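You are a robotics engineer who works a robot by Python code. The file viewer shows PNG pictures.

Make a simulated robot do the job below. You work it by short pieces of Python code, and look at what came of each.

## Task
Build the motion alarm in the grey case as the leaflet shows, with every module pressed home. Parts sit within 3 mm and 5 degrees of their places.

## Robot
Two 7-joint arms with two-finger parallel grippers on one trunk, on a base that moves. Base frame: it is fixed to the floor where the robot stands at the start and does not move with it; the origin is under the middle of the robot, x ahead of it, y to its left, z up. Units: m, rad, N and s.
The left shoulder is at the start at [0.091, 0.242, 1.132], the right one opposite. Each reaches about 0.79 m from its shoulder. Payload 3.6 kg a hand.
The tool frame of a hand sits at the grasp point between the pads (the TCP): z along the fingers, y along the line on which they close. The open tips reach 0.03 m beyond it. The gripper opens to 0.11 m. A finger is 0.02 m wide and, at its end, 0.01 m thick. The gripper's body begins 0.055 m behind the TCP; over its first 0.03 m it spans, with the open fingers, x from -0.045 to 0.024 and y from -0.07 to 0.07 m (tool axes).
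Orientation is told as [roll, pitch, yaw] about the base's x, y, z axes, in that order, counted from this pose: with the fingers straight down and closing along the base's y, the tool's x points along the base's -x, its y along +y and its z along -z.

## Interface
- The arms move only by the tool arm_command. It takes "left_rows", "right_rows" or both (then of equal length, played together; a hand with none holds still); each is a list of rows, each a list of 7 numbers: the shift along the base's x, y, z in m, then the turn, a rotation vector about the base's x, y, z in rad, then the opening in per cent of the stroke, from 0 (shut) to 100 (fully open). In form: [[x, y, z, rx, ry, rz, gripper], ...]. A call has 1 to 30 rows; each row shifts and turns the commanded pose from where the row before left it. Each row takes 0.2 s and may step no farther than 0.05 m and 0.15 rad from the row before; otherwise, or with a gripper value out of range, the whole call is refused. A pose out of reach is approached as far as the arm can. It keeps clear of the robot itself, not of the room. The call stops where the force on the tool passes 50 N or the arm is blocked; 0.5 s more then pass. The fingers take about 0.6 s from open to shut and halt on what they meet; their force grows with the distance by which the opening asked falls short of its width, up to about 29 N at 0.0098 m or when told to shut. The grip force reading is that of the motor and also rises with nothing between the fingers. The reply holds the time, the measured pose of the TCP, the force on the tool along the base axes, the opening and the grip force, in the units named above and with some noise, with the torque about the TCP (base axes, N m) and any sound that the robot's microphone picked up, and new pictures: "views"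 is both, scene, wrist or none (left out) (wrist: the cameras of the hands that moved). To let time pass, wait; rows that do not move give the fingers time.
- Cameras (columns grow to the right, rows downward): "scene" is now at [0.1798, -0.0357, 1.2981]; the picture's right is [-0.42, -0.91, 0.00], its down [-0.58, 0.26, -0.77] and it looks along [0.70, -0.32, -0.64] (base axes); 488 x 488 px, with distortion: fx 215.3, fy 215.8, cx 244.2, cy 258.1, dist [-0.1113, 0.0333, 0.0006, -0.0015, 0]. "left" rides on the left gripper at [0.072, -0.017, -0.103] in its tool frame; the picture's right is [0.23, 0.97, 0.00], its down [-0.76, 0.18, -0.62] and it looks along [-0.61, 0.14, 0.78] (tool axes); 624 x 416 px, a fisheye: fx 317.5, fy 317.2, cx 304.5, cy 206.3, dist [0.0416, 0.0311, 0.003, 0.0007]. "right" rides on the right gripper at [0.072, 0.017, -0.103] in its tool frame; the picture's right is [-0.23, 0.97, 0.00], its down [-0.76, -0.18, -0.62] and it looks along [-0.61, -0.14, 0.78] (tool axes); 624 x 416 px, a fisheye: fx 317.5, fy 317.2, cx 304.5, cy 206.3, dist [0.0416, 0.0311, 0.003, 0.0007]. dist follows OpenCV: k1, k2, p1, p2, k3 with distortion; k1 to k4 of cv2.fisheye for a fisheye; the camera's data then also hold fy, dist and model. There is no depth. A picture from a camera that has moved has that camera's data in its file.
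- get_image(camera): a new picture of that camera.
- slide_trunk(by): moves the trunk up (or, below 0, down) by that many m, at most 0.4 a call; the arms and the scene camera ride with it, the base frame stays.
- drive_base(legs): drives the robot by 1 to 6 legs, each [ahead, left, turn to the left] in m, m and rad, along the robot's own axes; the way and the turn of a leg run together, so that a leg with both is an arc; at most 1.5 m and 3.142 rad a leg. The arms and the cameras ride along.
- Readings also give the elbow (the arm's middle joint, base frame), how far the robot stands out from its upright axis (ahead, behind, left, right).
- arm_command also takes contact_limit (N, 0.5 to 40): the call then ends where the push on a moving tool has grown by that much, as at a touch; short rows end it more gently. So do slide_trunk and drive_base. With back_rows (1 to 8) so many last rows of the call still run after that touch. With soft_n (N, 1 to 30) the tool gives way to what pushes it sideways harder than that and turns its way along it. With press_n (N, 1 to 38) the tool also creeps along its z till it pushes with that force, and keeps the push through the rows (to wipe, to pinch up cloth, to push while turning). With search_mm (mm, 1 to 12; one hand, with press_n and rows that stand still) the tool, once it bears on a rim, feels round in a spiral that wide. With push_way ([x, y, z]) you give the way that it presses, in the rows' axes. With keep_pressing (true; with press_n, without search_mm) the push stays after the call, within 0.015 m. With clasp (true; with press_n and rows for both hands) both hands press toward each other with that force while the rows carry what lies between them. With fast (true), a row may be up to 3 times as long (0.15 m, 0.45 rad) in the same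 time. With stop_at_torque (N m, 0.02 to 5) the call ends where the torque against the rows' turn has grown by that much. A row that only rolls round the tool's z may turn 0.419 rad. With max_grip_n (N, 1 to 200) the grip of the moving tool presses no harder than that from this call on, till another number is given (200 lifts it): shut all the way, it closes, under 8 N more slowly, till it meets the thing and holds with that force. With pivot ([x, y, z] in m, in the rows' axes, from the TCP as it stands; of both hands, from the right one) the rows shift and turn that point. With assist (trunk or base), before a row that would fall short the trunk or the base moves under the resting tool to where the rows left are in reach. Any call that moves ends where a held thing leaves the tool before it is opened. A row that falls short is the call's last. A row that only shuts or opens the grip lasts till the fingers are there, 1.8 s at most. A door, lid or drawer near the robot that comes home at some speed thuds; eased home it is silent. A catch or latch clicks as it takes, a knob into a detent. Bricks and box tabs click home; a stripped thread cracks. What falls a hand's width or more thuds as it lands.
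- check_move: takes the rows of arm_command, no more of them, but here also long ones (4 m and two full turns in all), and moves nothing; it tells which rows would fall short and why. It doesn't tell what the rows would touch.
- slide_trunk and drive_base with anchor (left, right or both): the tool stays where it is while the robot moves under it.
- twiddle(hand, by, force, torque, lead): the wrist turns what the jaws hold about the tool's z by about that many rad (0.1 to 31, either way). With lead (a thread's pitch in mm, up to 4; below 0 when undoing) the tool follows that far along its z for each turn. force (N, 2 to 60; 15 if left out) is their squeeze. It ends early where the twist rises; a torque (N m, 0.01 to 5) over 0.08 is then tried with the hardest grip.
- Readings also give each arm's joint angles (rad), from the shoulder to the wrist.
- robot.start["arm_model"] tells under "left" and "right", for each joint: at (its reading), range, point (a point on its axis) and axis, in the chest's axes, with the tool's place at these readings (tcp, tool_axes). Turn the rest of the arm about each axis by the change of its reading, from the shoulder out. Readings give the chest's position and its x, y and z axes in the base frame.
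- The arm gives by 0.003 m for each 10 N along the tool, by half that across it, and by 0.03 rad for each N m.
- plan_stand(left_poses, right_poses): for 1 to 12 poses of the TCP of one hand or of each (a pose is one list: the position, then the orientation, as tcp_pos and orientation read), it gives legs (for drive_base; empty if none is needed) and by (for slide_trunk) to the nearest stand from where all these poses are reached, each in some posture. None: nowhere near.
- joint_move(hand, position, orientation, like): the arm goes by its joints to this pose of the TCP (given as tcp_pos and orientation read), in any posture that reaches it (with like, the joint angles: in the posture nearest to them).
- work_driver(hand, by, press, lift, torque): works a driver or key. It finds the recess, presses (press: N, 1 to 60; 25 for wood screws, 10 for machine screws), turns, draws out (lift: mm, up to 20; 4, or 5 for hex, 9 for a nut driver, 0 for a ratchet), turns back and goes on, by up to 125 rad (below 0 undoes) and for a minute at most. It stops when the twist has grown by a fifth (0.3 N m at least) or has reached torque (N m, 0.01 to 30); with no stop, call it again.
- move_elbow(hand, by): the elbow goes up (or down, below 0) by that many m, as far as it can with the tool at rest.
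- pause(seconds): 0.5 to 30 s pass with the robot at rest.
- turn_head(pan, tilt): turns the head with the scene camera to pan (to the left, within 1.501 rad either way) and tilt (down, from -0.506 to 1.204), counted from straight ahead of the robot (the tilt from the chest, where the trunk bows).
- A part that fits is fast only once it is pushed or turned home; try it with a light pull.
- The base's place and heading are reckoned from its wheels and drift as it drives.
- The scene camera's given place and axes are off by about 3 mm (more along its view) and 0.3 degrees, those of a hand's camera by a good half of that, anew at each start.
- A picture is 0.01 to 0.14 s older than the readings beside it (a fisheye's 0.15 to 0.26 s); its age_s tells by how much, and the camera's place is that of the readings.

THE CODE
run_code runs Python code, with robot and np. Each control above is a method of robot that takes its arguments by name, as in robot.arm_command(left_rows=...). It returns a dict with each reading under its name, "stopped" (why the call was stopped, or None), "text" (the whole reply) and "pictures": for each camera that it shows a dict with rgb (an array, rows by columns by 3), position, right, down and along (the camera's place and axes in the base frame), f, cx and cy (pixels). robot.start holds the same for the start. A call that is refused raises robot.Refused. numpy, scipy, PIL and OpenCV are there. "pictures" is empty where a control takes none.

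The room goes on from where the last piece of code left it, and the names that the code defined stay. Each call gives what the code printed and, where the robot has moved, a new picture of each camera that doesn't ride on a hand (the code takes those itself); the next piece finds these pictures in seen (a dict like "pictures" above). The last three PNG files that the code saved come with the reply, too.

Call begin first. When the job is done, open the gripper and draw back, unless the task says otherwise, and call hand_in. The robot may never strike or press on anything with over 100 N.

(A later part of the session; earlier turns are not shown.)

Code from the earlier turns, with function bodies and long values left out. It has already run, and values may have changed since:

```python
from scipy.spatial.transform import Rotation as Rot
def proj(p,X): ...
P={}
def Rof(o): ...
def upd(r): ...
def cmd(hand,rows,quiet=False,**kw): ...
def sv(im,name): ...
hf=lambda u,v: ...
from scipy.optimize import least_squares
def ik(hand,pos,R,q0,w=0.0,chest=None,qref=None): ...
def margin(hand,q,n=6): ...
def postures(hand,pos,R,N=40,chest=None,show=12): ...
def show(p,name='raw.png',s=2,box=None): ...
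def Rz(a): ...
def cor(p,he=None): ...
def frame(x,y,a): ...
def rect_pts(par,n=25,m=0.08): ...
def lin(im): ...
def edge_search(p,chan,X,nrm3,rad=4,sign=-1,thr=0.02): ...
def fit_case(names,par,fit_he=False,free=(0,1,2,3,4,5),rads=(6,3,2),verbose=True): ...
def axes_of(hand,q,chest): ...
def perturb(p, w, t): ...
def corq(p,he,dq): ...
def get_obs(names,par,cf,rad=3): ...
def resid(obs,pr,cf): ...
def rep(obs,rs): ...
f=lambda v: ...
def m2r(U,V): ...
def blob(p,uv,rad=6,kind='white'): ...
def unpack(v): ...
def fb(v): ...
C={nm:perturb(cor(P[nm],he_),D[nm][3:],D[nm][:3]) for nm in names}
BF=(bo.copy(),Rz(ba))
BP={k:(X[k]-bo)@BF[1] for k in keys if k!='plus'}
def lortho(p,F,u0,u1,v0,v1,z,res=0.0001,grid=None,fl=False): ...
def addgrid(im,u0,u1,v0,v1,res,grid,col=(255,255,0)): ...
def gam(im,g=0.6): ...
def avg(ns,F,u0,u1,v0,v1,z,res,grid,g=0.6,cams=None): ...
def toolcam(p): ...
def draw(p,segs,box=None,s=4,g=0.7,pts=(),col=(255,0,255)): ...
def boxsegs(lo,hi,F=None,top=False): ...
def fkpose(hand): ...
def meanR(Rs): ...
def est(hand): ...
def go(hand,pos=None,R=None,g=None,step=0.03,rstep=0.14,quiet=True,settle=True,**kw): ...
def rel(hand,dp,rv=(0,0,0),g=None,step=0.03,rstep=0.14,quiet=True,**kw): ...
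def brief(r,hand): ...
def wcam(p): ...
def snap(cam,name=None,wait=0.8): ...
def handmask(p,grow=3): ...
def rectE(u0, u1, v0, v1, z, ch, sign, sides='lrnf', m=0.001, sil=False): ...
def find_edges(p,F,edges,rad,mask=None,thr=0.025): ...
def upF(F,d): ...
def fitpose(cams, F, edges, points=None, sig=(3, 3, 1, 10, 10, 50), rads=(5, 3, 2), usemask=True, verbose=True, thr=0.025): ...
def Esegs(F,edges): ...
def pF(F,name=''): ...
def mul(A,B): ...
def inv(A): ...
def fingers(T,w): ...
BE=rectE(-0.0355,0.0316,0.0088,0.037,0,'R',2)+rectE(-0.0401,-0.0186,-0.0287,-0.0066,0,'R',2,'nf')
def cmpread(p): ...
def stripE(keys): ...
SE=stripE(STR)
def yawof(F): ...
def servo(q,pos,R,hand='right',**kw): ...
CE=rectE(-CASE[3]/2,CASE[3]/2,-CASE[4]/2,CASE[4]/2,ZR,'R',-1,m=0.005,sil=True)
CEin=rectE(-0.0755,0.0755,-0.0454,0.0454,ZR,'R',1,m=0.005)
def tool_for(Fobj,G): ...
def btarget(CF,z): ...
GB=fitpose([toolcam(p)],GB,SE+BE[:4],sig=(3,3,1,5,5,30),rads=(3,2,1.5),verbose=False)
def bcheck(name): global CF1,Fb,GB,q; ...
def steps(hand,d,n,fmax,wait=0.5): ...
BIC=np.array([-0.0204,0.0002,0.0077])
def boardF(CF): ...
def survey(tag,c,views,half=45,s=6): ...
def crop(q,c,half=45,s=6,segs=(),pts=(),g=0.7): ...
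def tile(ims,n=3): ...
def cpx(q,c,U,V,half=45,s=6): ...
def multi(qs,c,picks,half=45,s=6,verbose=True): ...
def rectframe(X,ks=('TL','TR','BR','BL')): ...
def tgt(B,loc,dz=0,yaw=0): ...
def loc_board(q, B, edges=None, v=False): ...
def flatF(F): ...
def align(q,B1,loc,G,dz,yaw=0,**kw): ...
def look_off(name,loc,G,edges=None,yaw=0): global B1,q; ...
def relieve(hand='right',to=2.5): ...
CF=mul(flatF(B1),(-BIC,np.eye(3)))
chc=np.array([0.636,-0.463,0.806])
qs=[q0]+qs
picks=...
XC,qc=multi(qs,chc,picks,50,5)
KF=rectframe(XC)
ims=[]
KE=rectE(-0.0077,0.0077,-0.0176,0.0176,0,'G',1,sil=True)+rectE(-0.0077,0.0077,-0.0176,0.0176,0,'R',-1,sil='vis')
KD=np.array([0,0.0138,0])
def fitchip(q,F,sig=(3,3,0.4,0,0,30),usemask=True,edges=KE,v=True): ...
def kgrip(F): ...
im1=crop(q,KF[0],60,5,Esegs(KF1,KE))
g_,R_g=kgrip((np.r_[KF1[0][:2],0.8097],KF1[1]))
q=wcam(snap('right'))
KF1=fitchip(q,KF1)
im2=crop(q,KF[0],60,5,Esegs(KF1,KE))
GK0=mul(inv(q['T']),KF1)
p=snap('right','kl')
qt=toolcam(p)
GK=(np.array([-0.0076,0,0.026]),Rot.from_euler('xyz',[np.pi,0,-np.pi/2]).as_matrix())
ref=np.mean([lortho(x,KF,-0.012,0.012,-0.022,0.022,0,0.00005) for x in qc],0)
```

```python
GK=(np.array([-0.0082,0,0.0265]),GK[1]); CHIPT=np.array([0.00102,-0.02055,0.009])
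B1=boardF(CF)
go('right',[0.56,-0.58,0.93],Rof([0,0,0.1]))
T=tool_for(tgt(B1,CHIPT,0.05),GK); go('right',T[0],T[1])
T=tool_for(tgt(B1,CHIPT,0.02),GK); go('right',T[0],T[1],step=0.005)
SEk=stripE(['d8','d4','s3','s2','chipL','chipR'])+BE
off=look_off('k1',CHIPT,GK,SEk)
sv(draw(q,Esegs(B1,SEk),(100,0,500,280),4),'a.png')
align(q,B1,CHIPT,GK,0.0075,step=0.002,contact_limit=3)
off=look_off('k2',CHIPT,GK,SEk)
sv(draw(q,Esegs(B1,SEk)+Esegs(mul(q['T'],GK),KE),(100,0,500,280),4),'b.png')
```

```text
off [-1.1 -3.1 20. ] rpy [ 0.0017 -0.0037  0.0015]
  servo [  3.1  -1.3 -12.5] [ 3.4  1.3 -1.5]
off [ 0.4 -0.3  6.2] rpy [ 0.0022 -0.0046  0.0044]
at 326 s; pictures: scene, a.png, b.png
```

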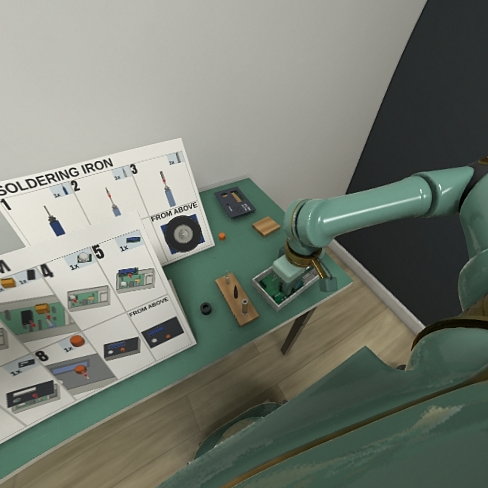

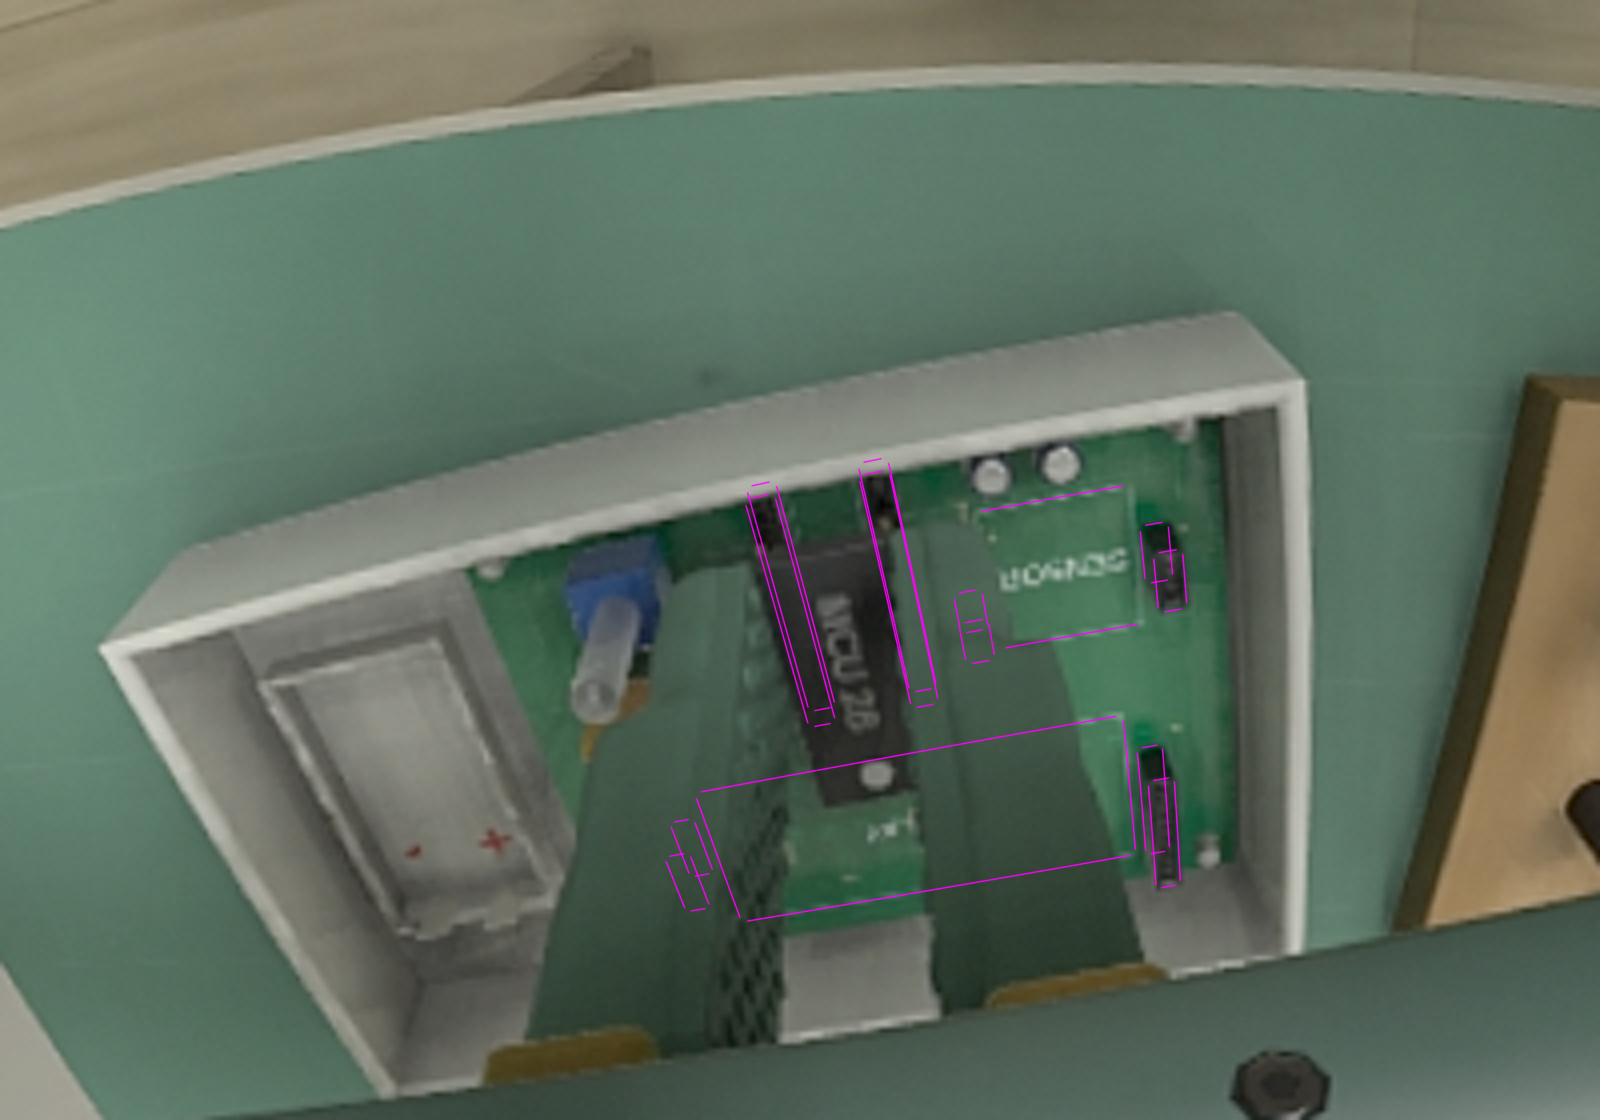

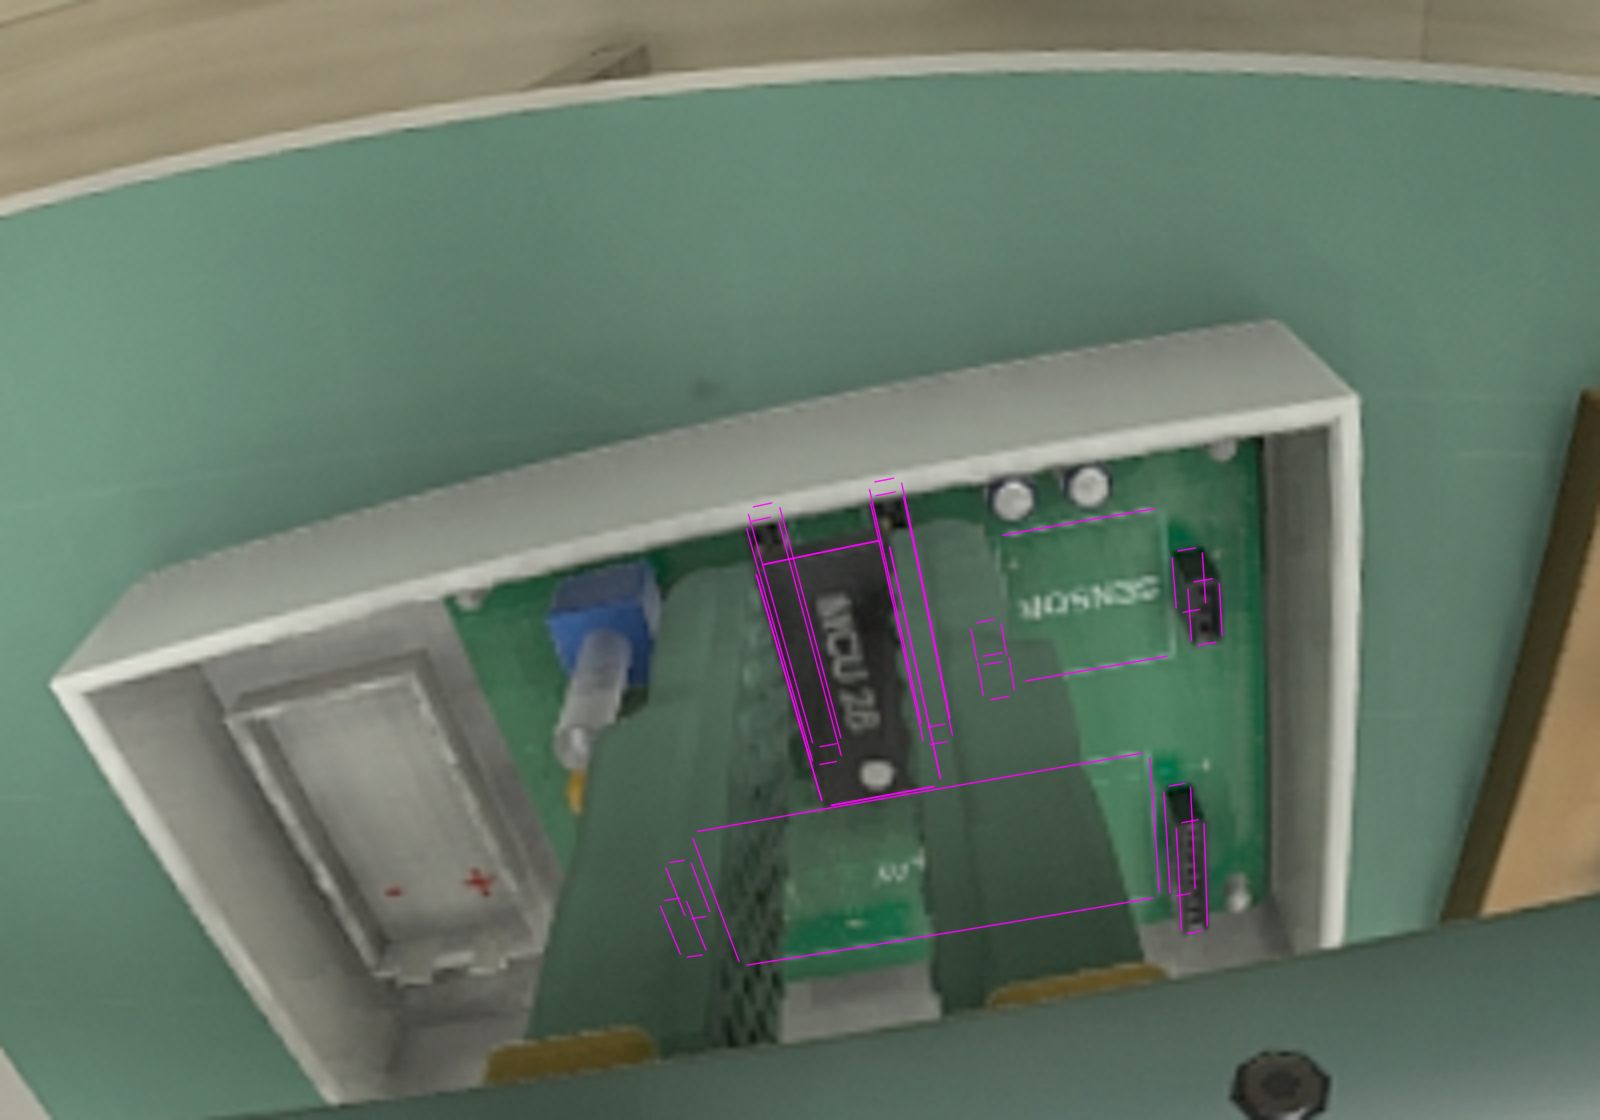

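```python
rel('right',B1[1]@np.array([-0.0003,0.0003,0]),(0,0,-0.003))
off=look_off('k3',CHIPT,GK,SEk)
r=steps('right',(0,0,-0.0007),14,6)
off=look_off('k4',CHIPT,GK,SEk)
sv(draw(q,[],(200,90,440,250),5),'a.png')
```

```text
off [0.4 0.1 6.7] rpy [ 0.0009 -0.0037 -0.0055]
0 fk [ 425.4 -606.3  849.7] z 0.8498 F [-0.3 -0.4 -0.2] T [0.02, -0.02, 0.05] w 0.0149 []
1 fk [ 426.3 -606.3  849.6] z 0.8496 F [ 0.4 -0.7  0.8] T [-0.03, -0.01, 0.01] w 0.0149 []
2 fk [ 425.9 -605.8  849.7] z 0.8496 F [ 0.1 -0.3  0.6] T [-0.01, -0.01, 0.02] w 0.0149 []
3 fk [ 425.1 -605.3  848.8] z 0.8492 F [ 1.  -0.8  2. ] T [0.02, -0.07, -0.01] w 0.0149 []
4 fk [ 424.8 -605.8  848.7] z 0.8489 F [-0.5  0.   3.6] T [0.05, -0.08, 0.01] w 0.0149 []
5 fk [ 426.1 -606.7  847.8] z 0.8468 F [-0.3  0.9  5.2] T [-0.03, -0.09, 0.01] w 0.0149 []
6 fk [ 426.2 -606.5  847.8] z 0.8468 F [-1.2 -0.4  4.9] T [-0.04, -0.09, -0.02] w 0.0149 []
7 fk [ 426.7 -607.1  847.9] z 0.8466 F [0.3 0.6 5.3] T [0.01, -0.15, 0.04] w 0.0149 []
8 fk [ 426.9 -606.5  847.3] z 0.8474 F [-1.2  0.2  7.9] T [-0.01, -0.12, 0.01] w 0.0149 []
off [-0.4  0.5  3.2] rpy [ 0.0067 -0.0045 -0.0047]
at 336 s; pictures: scene, a.png
```

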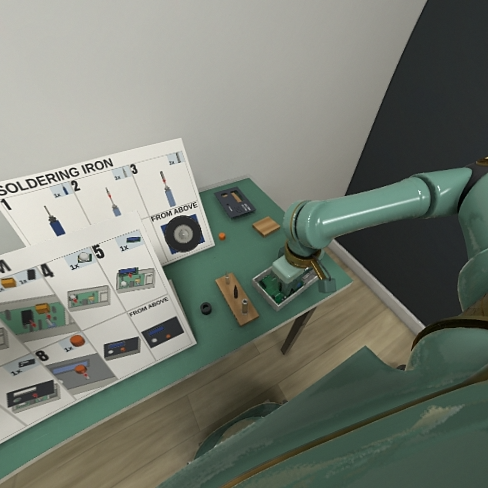

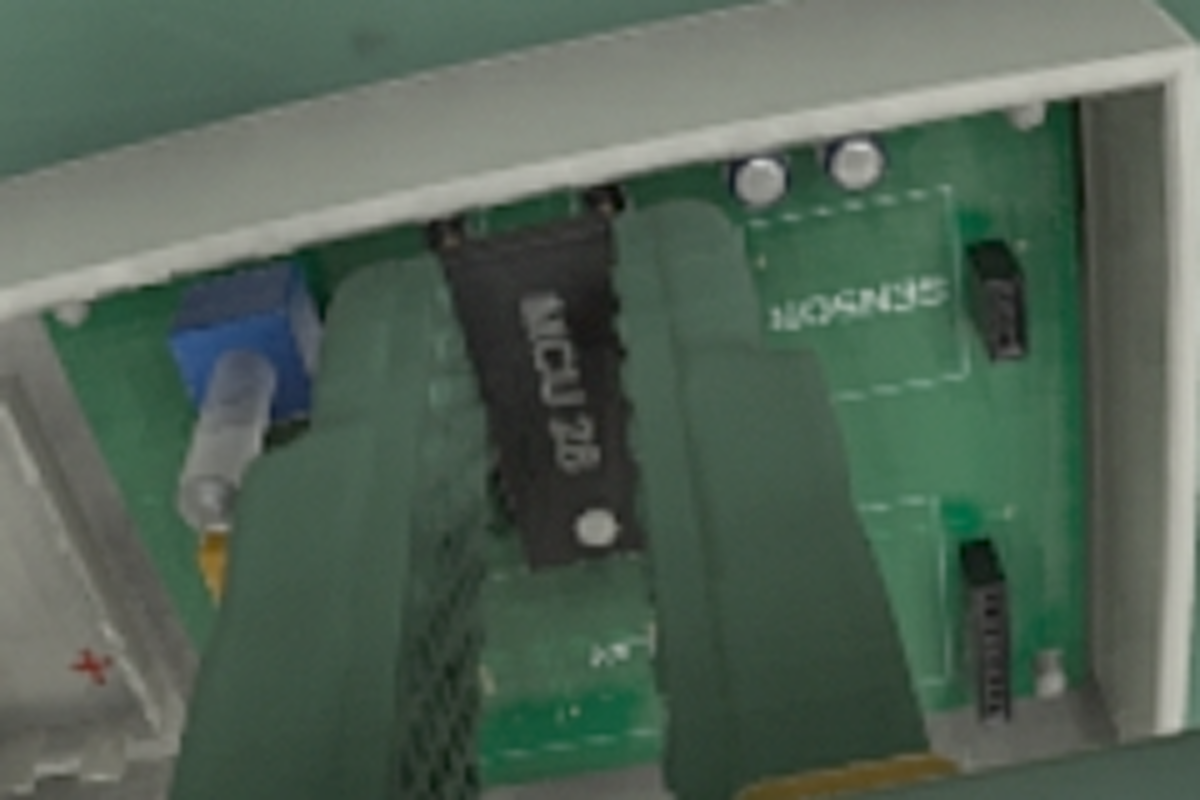

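```python
ims=[]
for n in ('k2','k3','k4'):
    qt=toolcam(P[n]); uv=blob(qt,proj(qt,GK[0]+GK[1]@KD),8); print(n,uv)
    ims.append(addgrid(gam(lortho(qt,GK,-0.012,0.012,-0.026,0.024,0,0.00005),0.5),-0.012,0.012,-0.026,0.024,0.00005,0.002))
sv(np.hstack(ims),'a.png')
```

```text
k2 [318.7775 193.1848]
k3 [318.8049 193.1783]
k4 [318.9259 195.1421]
at 336 s; pictures: a.png
```

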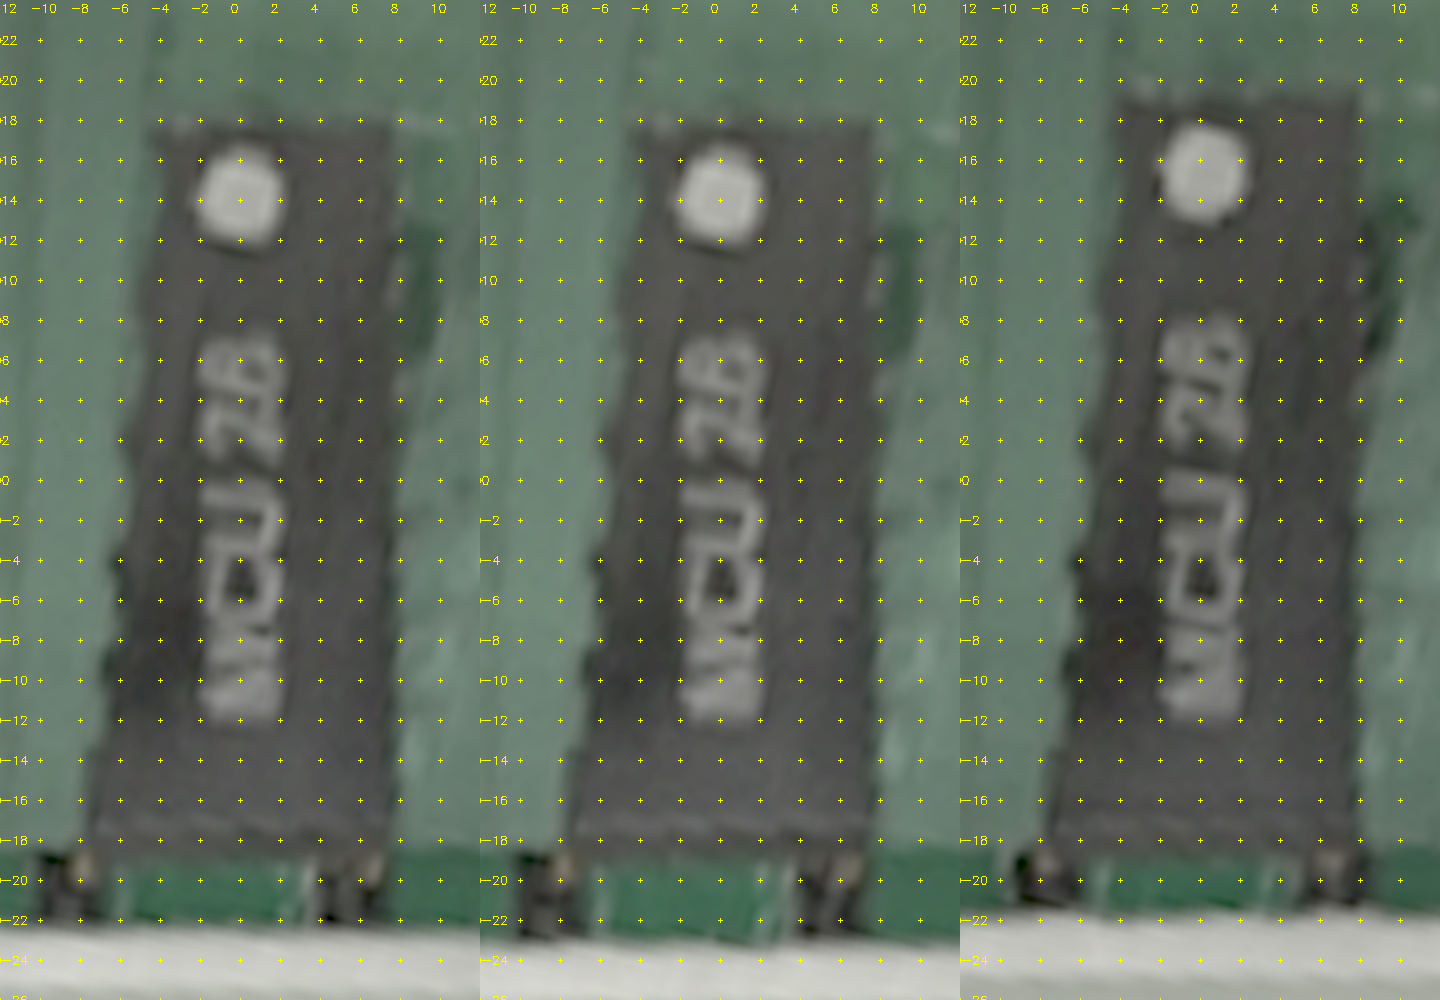

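```python
r=steps('right',(0,0,0.0012),7,30)
q=wcam(snap('right','k5')); B1=loc_board(q,B1,SEk); pF(B1,'board')
qt=toolcam(P['k5']); print(blob(qt,proj(qt,GK[0]+GK[1]@KD)+[0,1.5],8))
sv(np.hstack([addgrid(gam(lortho(toolcam(P[n]),GK,-0.012,0.012,-0.026,0.024,0,0.00005),0.5),-0.012,0.012,-0.026,0.024,0.00005,0.002) for n in('k3','k5')]),'a.png')
```

```text
0 fk [ 426.5 -606.7  847.1] z 0.8475 F [0.7 0.6 4.3] T [0.03, -0.11, 0.02] w 0.0149 []
1 fk [ 426.2 -607.4  847.6] z 0.8482 F [-0.9  1.2  1.4] T [0.03, -0.02, 0.01] w 0.0149 []
2 fk [ 426.3 -607.3  847.5] z 0.8483 F [-0.4 -1.1  0.1] T [-0.03, 0.01, 0.0] w 0.0149 []
3 fk [ 426.3 -607.   848.9] z 0.8482 F [ 0.3  0.5 -0.1] T [0.01, -0.02, 0.01] w 0.0149 []
4 fk [ 426.4 -607.5  850.6] z 0.8491 F [-0.2 -0.8  0.1] T [0.02, -0.01, 0.0] w 0.0149 []
5 fk [ 426.1 -606.8  851.6] z 0.8504 F [-0.7  0.  -0.4] T [0.02, 0.0, 0.01] w 0.0149 []
6 fk [ 426.4 -607.   852.3] z 0.8523 F [ 0.4 -0.1 -0.3] T [0.03, -0.05, -0.03] w 0.0149 []
board [ 453.8 -606.2  808.6] rpy [-0.0011  0.0017 -1.5973]
[318.9317 195.1478]
at 343 s; pictures: scene, a.png
```

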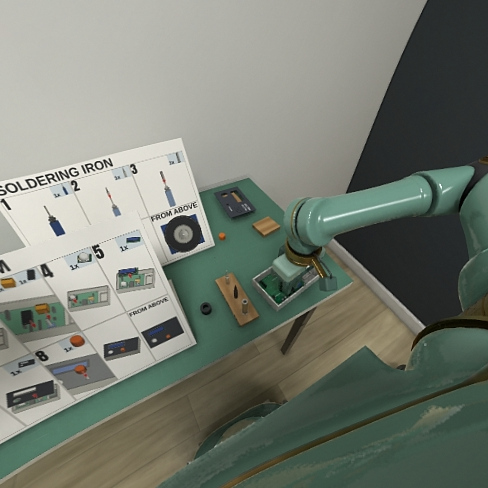

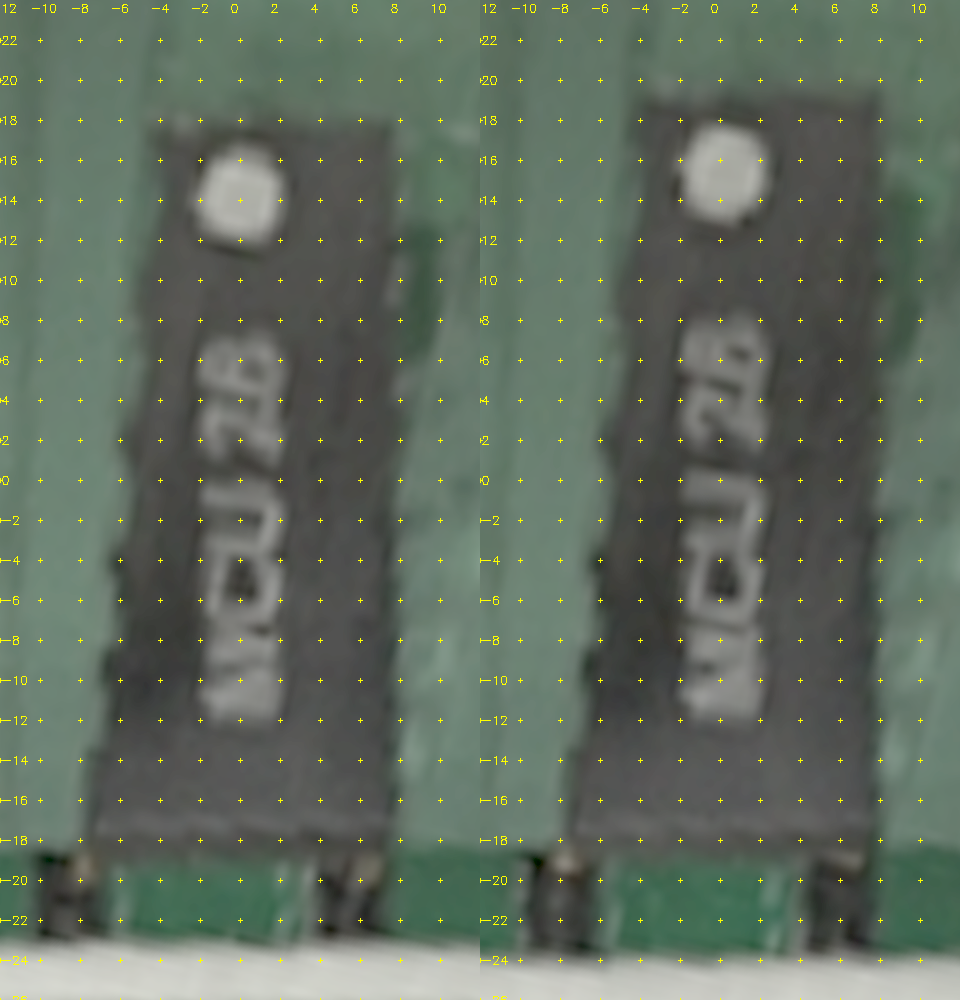

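```python
def rot_about(F,pt,rv,shift=(0,0,0)):
    Rm=Rot.from_rotvec(rv).as_matrix(); pt=np.array(pt,float); return mul(F,(pt-Rm@pt+np.array(shift),Rm))
GK2=rot_about(GK,[0,-0.0082,-0.0018],[0.052,0,0],[0,0,0.00068])
CH2=CHIPT+[-0.0002,-0.0006,0]
align(q,B1,CH2,GK2,0.008,rstep=0.02)
off=look_off('k6',CH2,GK2,SEk)
align(q,B1,CH2,GK2,0.007)
off=look_off('k7',CH2,GK2,SEk)
```

```text
servo [ 0.6 -0.2 -0.9] [ 5.8 52.8  6.5]
off [-0.6 -0.2  8.2] rpy [-0.0008 -0.0007 -0.0089]
  servo [ 0.1 -0.6 -1.2] [-1.  -1.7  8.9]
off [ 1.4 -1.7 11. ] rpy [-0.0004 -0.0006  0.0068]
at 346 s; pictures: scene
```

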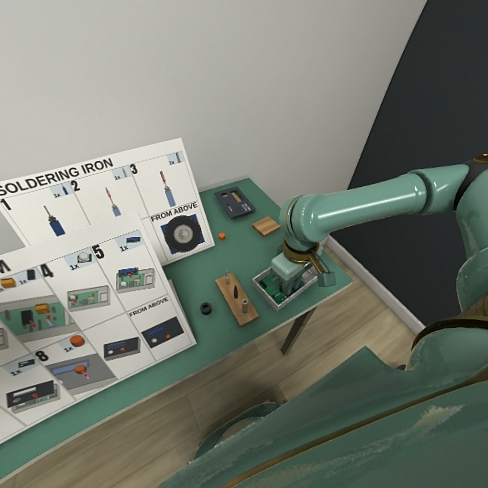

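```python
CEb=[dict(e_,a=e_['a']-BIC,b=e_['b']-BIC) for e_ in CE+CEin]
ZB=0.8077
def loc_board(q,B,edges=None,v=False,caps=True):
    B=(np.r_[B[0][:2],ZB],Rz(yawof(B)))
    F=fitpose([q],B,CEb,sig=(4,4,0.3,1,1,30),rads=(7,3),verbose=False)
    F=(np.r_[F[0][:2],ZB],Rz(yawof(F)))
    pts=[]; m=handmask(q,6)
    if caps:
        for k in('cap1','cap2'):
            u=proj(q,F[0]+F[1]@BP[k])
            if 8<u[1]<400 and not m[int(u[1]),int(u[0])]:
                b=blob(q,u,7.5*0.15/np.linalg.norm(q['position']-F[0]-F[1]@BP[k]))
                if np.linalg.norm(b-u)<2: pts.append((BP[k],b))
    return fitpose([q],F,((SE+BE) if edges is None else edges)+CEb,points=[pts],sig=(1.5,1.5,0.5,2,2,10),rads=(2.5,1.5),verbose=v)
for n,G in (('k2',GK),('k3',GK),('k4',GK2),('k5',GK2),('k6',GK2),('k7',GK2)):
    q=wcam(P[n]); B1=loc_board(q,boardF(CF),SEk,v=(n=='k7')); pF(B1,n); pF(mul(inv(tgt(B1,CHIPT)),mul(q['T'],G)),'    off')
sv(draw(q,Esegs(B1,SEk+CEb),(100,60,500,300),4,pts=[B1[0]+B1[1]@BP[k] for k in('cap1','cap2','shaft')]),'a.png')
```

```text
k2 [ 453.5 -604.5  808.3] rpy [ 0.0084  0.0008 -1.6023]
    off [0.5 0.  6.3] rpy [-0.0066 -0.0047  0.0071]
k3 [ 453.6 -605.   808.1] rpy [ 0.0081  0.0012 -1.602 ]
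    off [0.7 0.4 6.9] rpy [-0.008  -0.004  -0.0018]
k4 [ 454.1 -605.3  809.1] rpy [ 0.0019  0.0124 -1.5992]
    off [-0.6  1.   3.8] rpy [ 0.0561 -0.0156 -0.0054]
k5 [ 453.7 -605.6  808.4] rpy [ 0.0047  0.0004 -1.6032]
    off [0.5 0.4 9.5] rpy [ 0.0483 -0.0046 -0.0006]
k6 [ 453.9 -604.5  807.8] rpy [ 0.012   0.0002 -1.6022]
    off [ 0.3 -0.4  8.9] rpy [-0.0138  0.0008  0.0034]
  shift mm/mrad [-0.1  0.6  0.  13.3 -1.1 -1.9]
    d8l0:0.9(5) d8r5:-0.7(1) d8n6:0.2(2) s3l16:1.2(4) s3f19:-0.2(2) s3r21:-1.3(1) s3n22:-0.1(2) chipLn38:1.4(1) chipRl44:-0.8(13) n50:0.1(4) n52:0.1(11) f53:0.1(3) l54:-0.2(21) r55:-0.9(21) l58:0.1(22) r59:0.3(22) n60:0.0(30)
k7 [ 454.6 -604.9  807.7] rpy [ 0.0133 -0.0011 -1.6034]
    off [ 1.4 -0.5  8.3] rpy [-0.0143  0.0023  0.0136]
at 346 s; pictures: a.png
```

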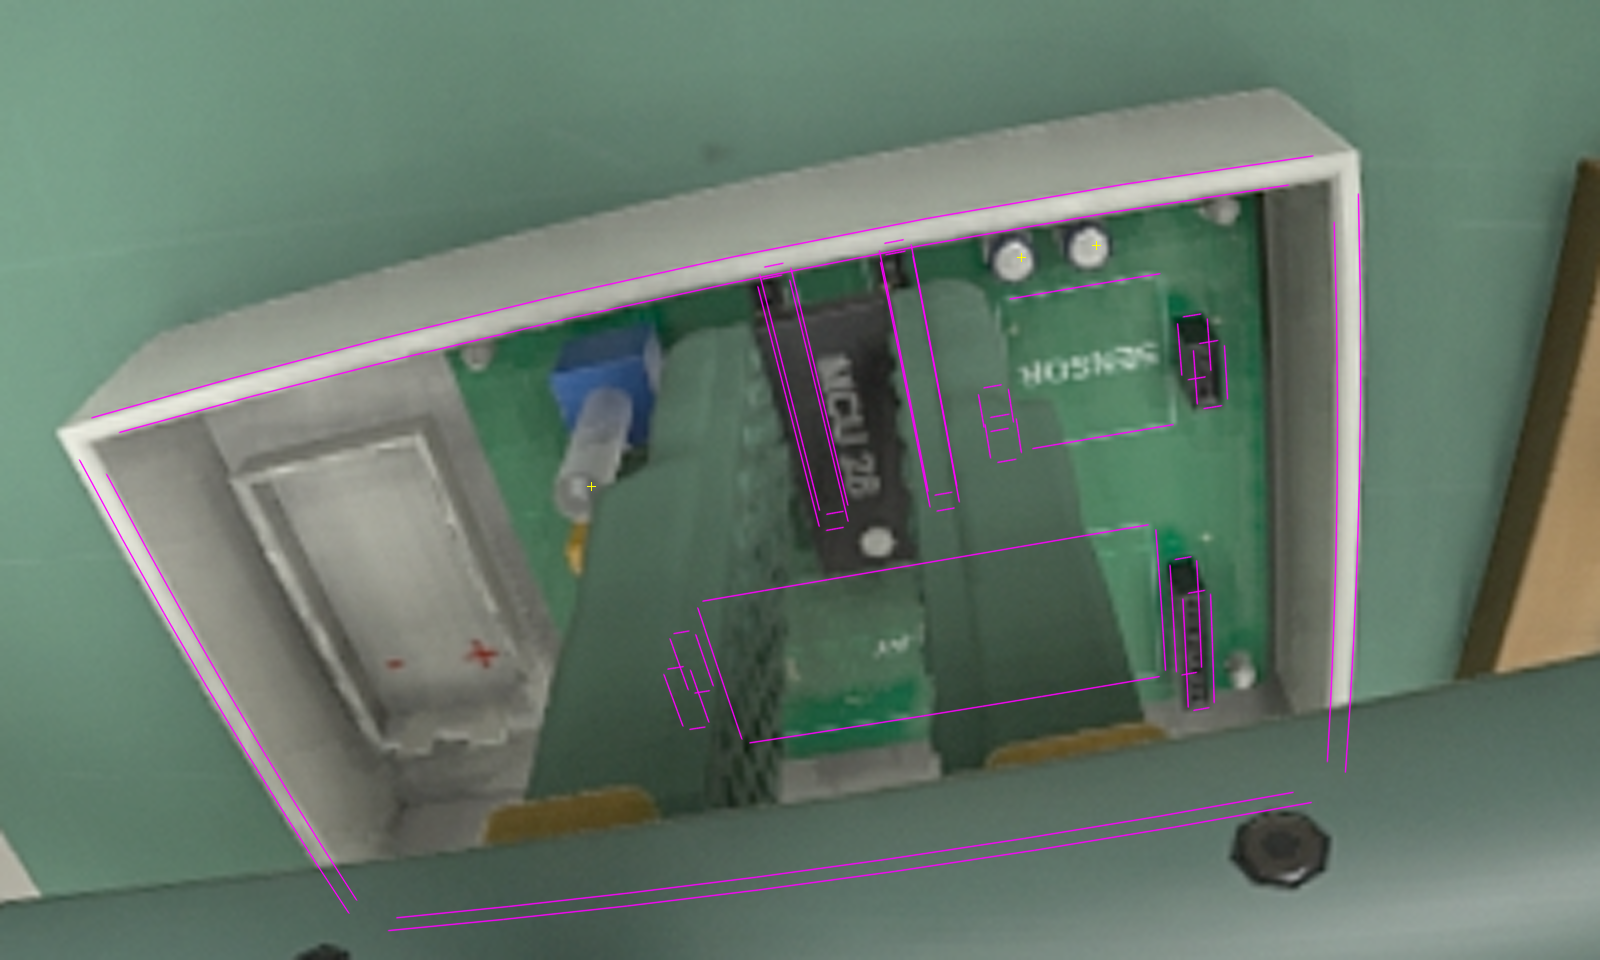

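```python
def fitpose(cams,F,edges,points=None,sig=(3,3,1,10,10,50),rads=(5,3,2),usemask=True,verbose=True,thr=0.025):
    sig=np.array(sig,float)/1000; fr=sig>0; d=np.zeros(6)
    masks=[(handmask(p) if usemask is True else (usemask if usemask is not False else None)) for p in cams]
    for rad in rads:
        ob=[find_edges(p,upF(F,d),edges,rad,m,thr) for p,m in zip(cams,masks)]
        arr=[(np.array([x[1] for x in o_]),np.array([x[2] for x in o_]),np.array([x[3] for x in o_])) if o_ else None for o_ in ob]
        c=max(0.6,rad/4)
        rob=lambda r:np.sign(r)*c*np.sqrt(np.log1p((r/c)**2))
        def f(v,split=False):
            dd=np.zeros(6); dd[fr]=v; o,Rm=upF(F,dd); out=[]; pt=[]
            for i,(p,A_) in enumerate(zip(cams,arr)):
                out.append(((proj(p,o+A_[0]@Rm.T)-A_[1])*A_[2]).sum(1) if A_ else np.zeros(0))
                if points and points[i]:
                    pt.append(((proj(p,o+np.array([x[0] for x in points[i]])@Rm.T)-np.array([x[1] for x in points[i]]))).ravel())
            if split: return out,pt
            return np.concatenate([rob(x) for x in out]+[rob(x)*3 for x in pt]+[v/sig[fr]*0.8])
        s=least_squares(f,d[fr],x_scale=0.001); d[fr]=s.x
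    if verbose:
        out,pt=f(s.x,True); print('  shift mm/mrad',np.round(d*1000,1))
        for o_,rr in zip(ob,out):
            ids=np.array([x[0] for x in o_]); print('   ',' '.join('%s%d:%.1f(%d)'%(edges[i]['name'],i,np.median(rr[ids==i]),(ids==i).sum()) for i in np.unique(ids)))
        for x in pt: print('    pts',np.round(x,1))
    return upF(F,d)
POTE=rectE(0.0243,0.0363,-0.0354,-0.0234,0.009,'BG',-1,sil=True)
BOUT2=rectE(-0.0525,0.0525,-0.0423,0.0423,0,'RG',1,'rf',m=0.008,sil=True)
SENS=rectE(-0.0401,-0.0186,-0.0287,-0.0066,0,'R',2,'l')
def bcaps(q,F,m,keys=('cap1','cap2'),tol=4):
    pts=[]
    for k in keys:
        Xw=F[0]+F[1]@BP[k]; u=proj(q,Xw)
        if 8<u[1]<400 and not m[int(u[1]),int(u[0])]:
            b=blob(q,u,7.5*0.15/np.linalg.norm(q['position']-Xw))
            if np.linalg.norm(b-u)<tol: pts.append((BP[k],b))
    return pts
def loc_board(q,B,edges=None,v=False,caps=True):
    B=(np.r_[B[0][:2],ZB],Rz(yawof(B)))
    F=fitpose([q],B,CEb,sig=(4,4,0.3,1,1,30),rads=(7,3),verbose=False)
    LAST['case']=mul(F,(-BIC,np.eye(3)))
    pts=bcaps(q,F,handmask(q,6)) if caps else []
    return fitpose([q],F,((SE+BE) if edges is None else edges),points=[pts],sig=(1.5,1.5,0.3,1,1,10),rads=(3.5,2,1.5),verbose=v)
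LAST={}
SEk=stripE(['d8','d4','s3','s2'])+BE+SENS+POTE+BOUT2
fitpose([C['b0'],C['b4'],wcam(P['bh'])][:2],BF,POTE+BOUT2+SENS,sig=(0.01,0.01,0.01,0,0,0),rads=(2,))
for n,G in (('k2',GK),('k3',GK),('k4',GK),('k6',GK2),('k7',GK2)):
    q=wcam(P[n]); B1=loc_board(q,boardF(CF),SEk,v=(n in('k7','k3'))); pF(mul(inv(LAST['case']),B1),n); pF(mul(inv(tgt(B1,CHIPT)),mul(q['T'],G)),'    off')
sv(draw(q,Esegs(B1,SEk+stripE(['chipL','chipR'])),(100,60,500,300),4,pts=[B1[0]+B1[1]@BP[k] for k in('cap1','cap2','shaft')]),'a.png')
```

```text
shift mm/mrad [-0. -0. -0.  0.  0.  0.]
    r1:-0.8(4) f3:-0.7(3) r4:-0.0(27) f5:0.3(4) l6:0.3(8)
    r1:-0.2(4) n2:-0.6(3) r4:0.2(30) l6:-0.2(5)
k2 [-20.1   0.5   8.1] rpy [0.0001 0.     0.0023]
    off [ 0.2 -0.   6. ] rpy [ 0.0017 -0.0039  0.0036]
  shift mm/mrad [0.4 0.2 0.3 0.1 0.1 2. ]
    d8l0:-0.3(6) d8r5:0.5(1) d8n6:0.7(2) s3l16:-0.3(4) s3f19:-0.3(2) s3r21:-0.4(4) s3n22:0.4(2) l32:0.4(1) f35:0.2(6) n36:0.4(12) f37:-0.2(4) l38:-0.1(9) r40:-0.9(4) r43:-0.0(13)
    pts [0.1 1.4 0.  1.1]
k3 [-20.    0.4   8. ] rpy [0.0001 0.0001 0.002 ]
    off [0.4 0.3 6.7] rpy [ 0.0001 -0.0027 -0.005 ]
k4 [-20.    0.6   8. ] rpy [-0.      0.      0.0044]
    off [-0.5  0.5  3.2] rpy [ 0.006  -0.003  -0.0063]
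k6 [-19.6   0.8   7.9] rpy [-0.0001 -0.0002  0.0035]
    off [-0.6 -0.7  8.5] rpy [-0.0017  0.0011 -0.0013]
  shift mm/mrad [ 0.8  0.5  0.3 -0.1 -0.1  2.9]
    d8l0:-0.2(5) d8n6:0.3(2) s3l16:-0.3(4) s3f19:0.1(2) s3r21:-0.6(4) s3n22:-0.2(2) n34:-0.3(4) n36:-0.1(11) f37:0.1(3) l38:0.1(9) r40:-1.0(5) r43:-0.1(13)
    pts [-0.2 -0.2 -0.1  0. ]
k7 [-19.6   0.7   8. ] rpy [-0.0001 -0.0001  0.0029]
    off [ 0.4 -0.6  7.6] rpy [-0.0009  0.0013  0.009 ]
at 346 s; pictures: a.png
```

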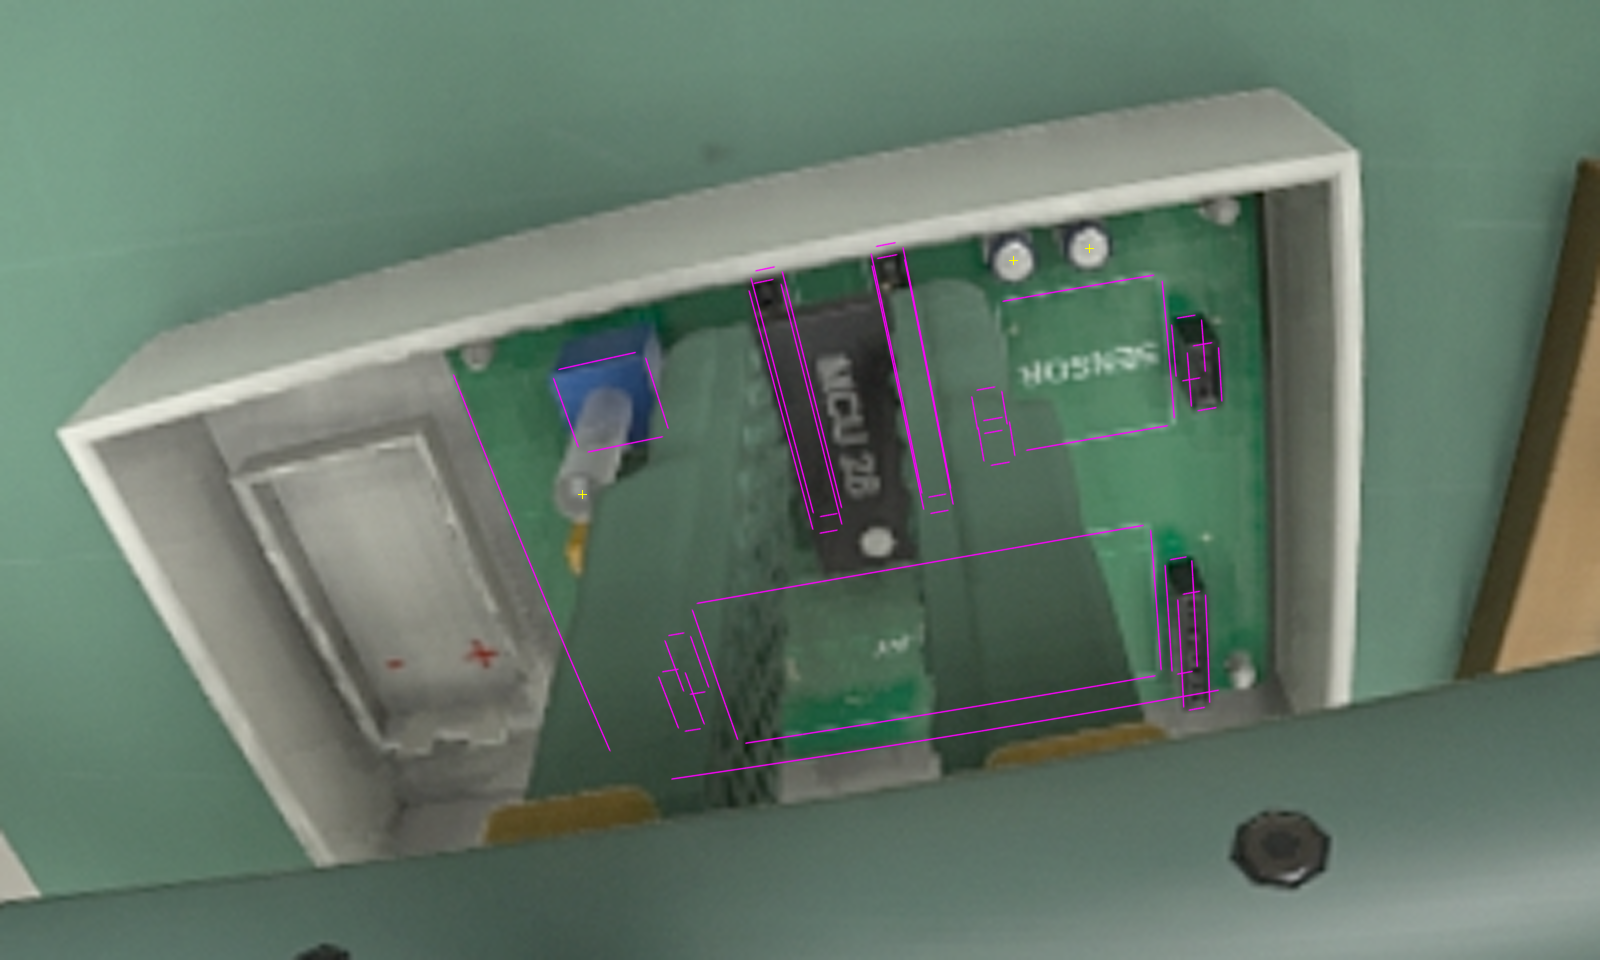

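```python
rel('right',B1[1]@np.array([-0.0005,0,-0.0006]),(0,0,-0.005))
off=look_off('k8',CHIPT,GK2,SEk)
r=steps('right',(0,0,-0.0007),14,4)
off=look_off('k9',CHIPT,GK2,SEk)
qt=toolcam(P['k9']); print(blob(qt,proj(qt,GK2[0]+GK2[1]@KD),8))
sv(draw(q,[],(200,90,440,250),5),'a.png')
```

```text
off [-0.1 -0.5  6.7] rpy [-0.002   0.0013  0.0103]
0 fk [ 426.8 -607.   848.2] z 0.849 F [-0.5  0.5  0.9] T [0.04, 0.01, 0.0] w 0.0149 []
1 fk [ 426.8 -606.4  848.2] z 0.8487 F [-1.  -0.6  1.3] T [-0.01, 0.0, 0.01] w 0.0149 []
2 fk [ 426.8 -607.   847.8] z 0.8485 F [ 0.6 -0.4  3.1] T [0.04, -0.07, 0.0] w 0.0149 []
3 fk [ 426.8 -607.5  847.7] z 0.8483 F [ 0.7 -0.2  2.8] T [0.02, -0.05, 0.0] w 0.0149 []
4 fk [ 426.  -606.4  848. ] z 0.8481 F [-0.5 -1.1  6.1] T [-0.04, -0.11, -0.02] w 0.0149 []
off [-0.6 -0.4  5.3] rpy [0.0032 0.0004 0.0087]
[318.9627 195.1501]
at 353 s; pictures: scene, a.png
```

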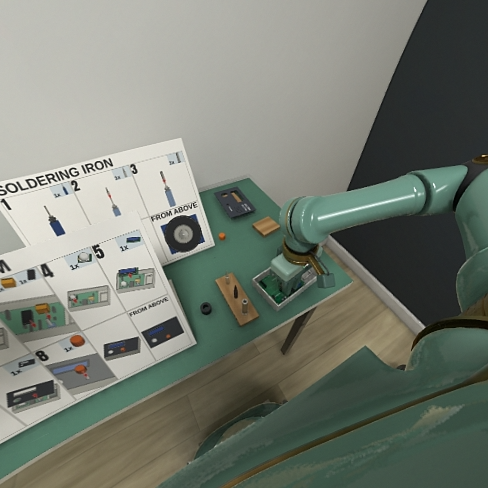

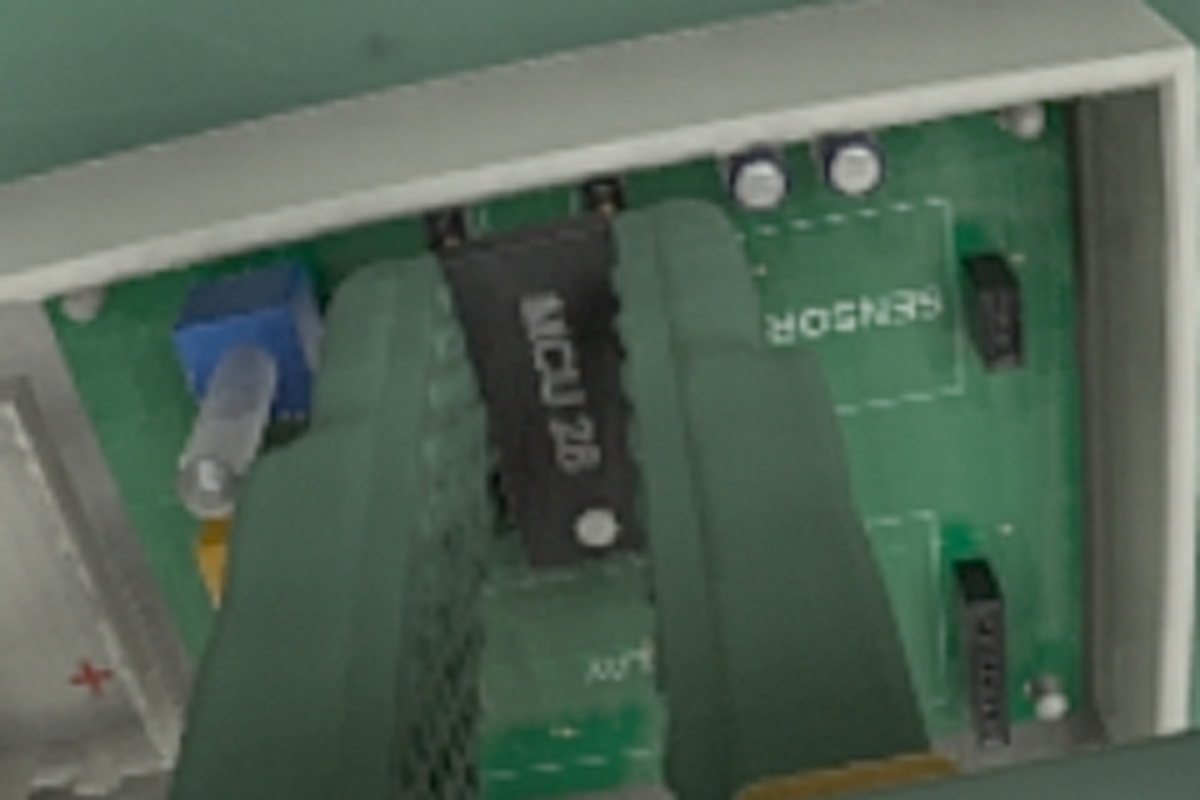

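```python
ims=[]
for n in ('k3','k4','k8','k9'):
    qq=wcam(P[n]); Bn=loc_board(qq,boardF(CF),SEk)
    ims.append(addgrid(gam(lortho(qq,Bn,-0.012,0.014,-0.042,-0.028,0.0042,0.00003),0.5),-0.012,0.014,-0.042,-0.028,0.00003,0.001))
sv(tile(ims,2),'a.png')
ims=[]
for n in ('bh3','bl'):
    pass
qq=toolcam(P['bl']); Gb=fitpose([qq],GB,SE+BE[:4],sig=(3,3,2,30,30,30),rads=(3,2,1.5),verbose=False)
q3=wcam(P['bi2']); B3=loc_board(q3,boardF(CF))
q4=wcam(P['bi1']); B4=loc_board(q4,boardF(CF))
sv(np.hstack([addgrid(gam(lortho(a,b,-0.012,0.014,-0.043,0.002,0.0042,0.00005),0.5),-0.012,0.014,-0.043,0.002,0.00005,0.002) for a,b in((qq,Gb),(q3,B3),(q4,B4))]),'b.png')
```

```text
at 353 s; pictures: a.png, b.png
```

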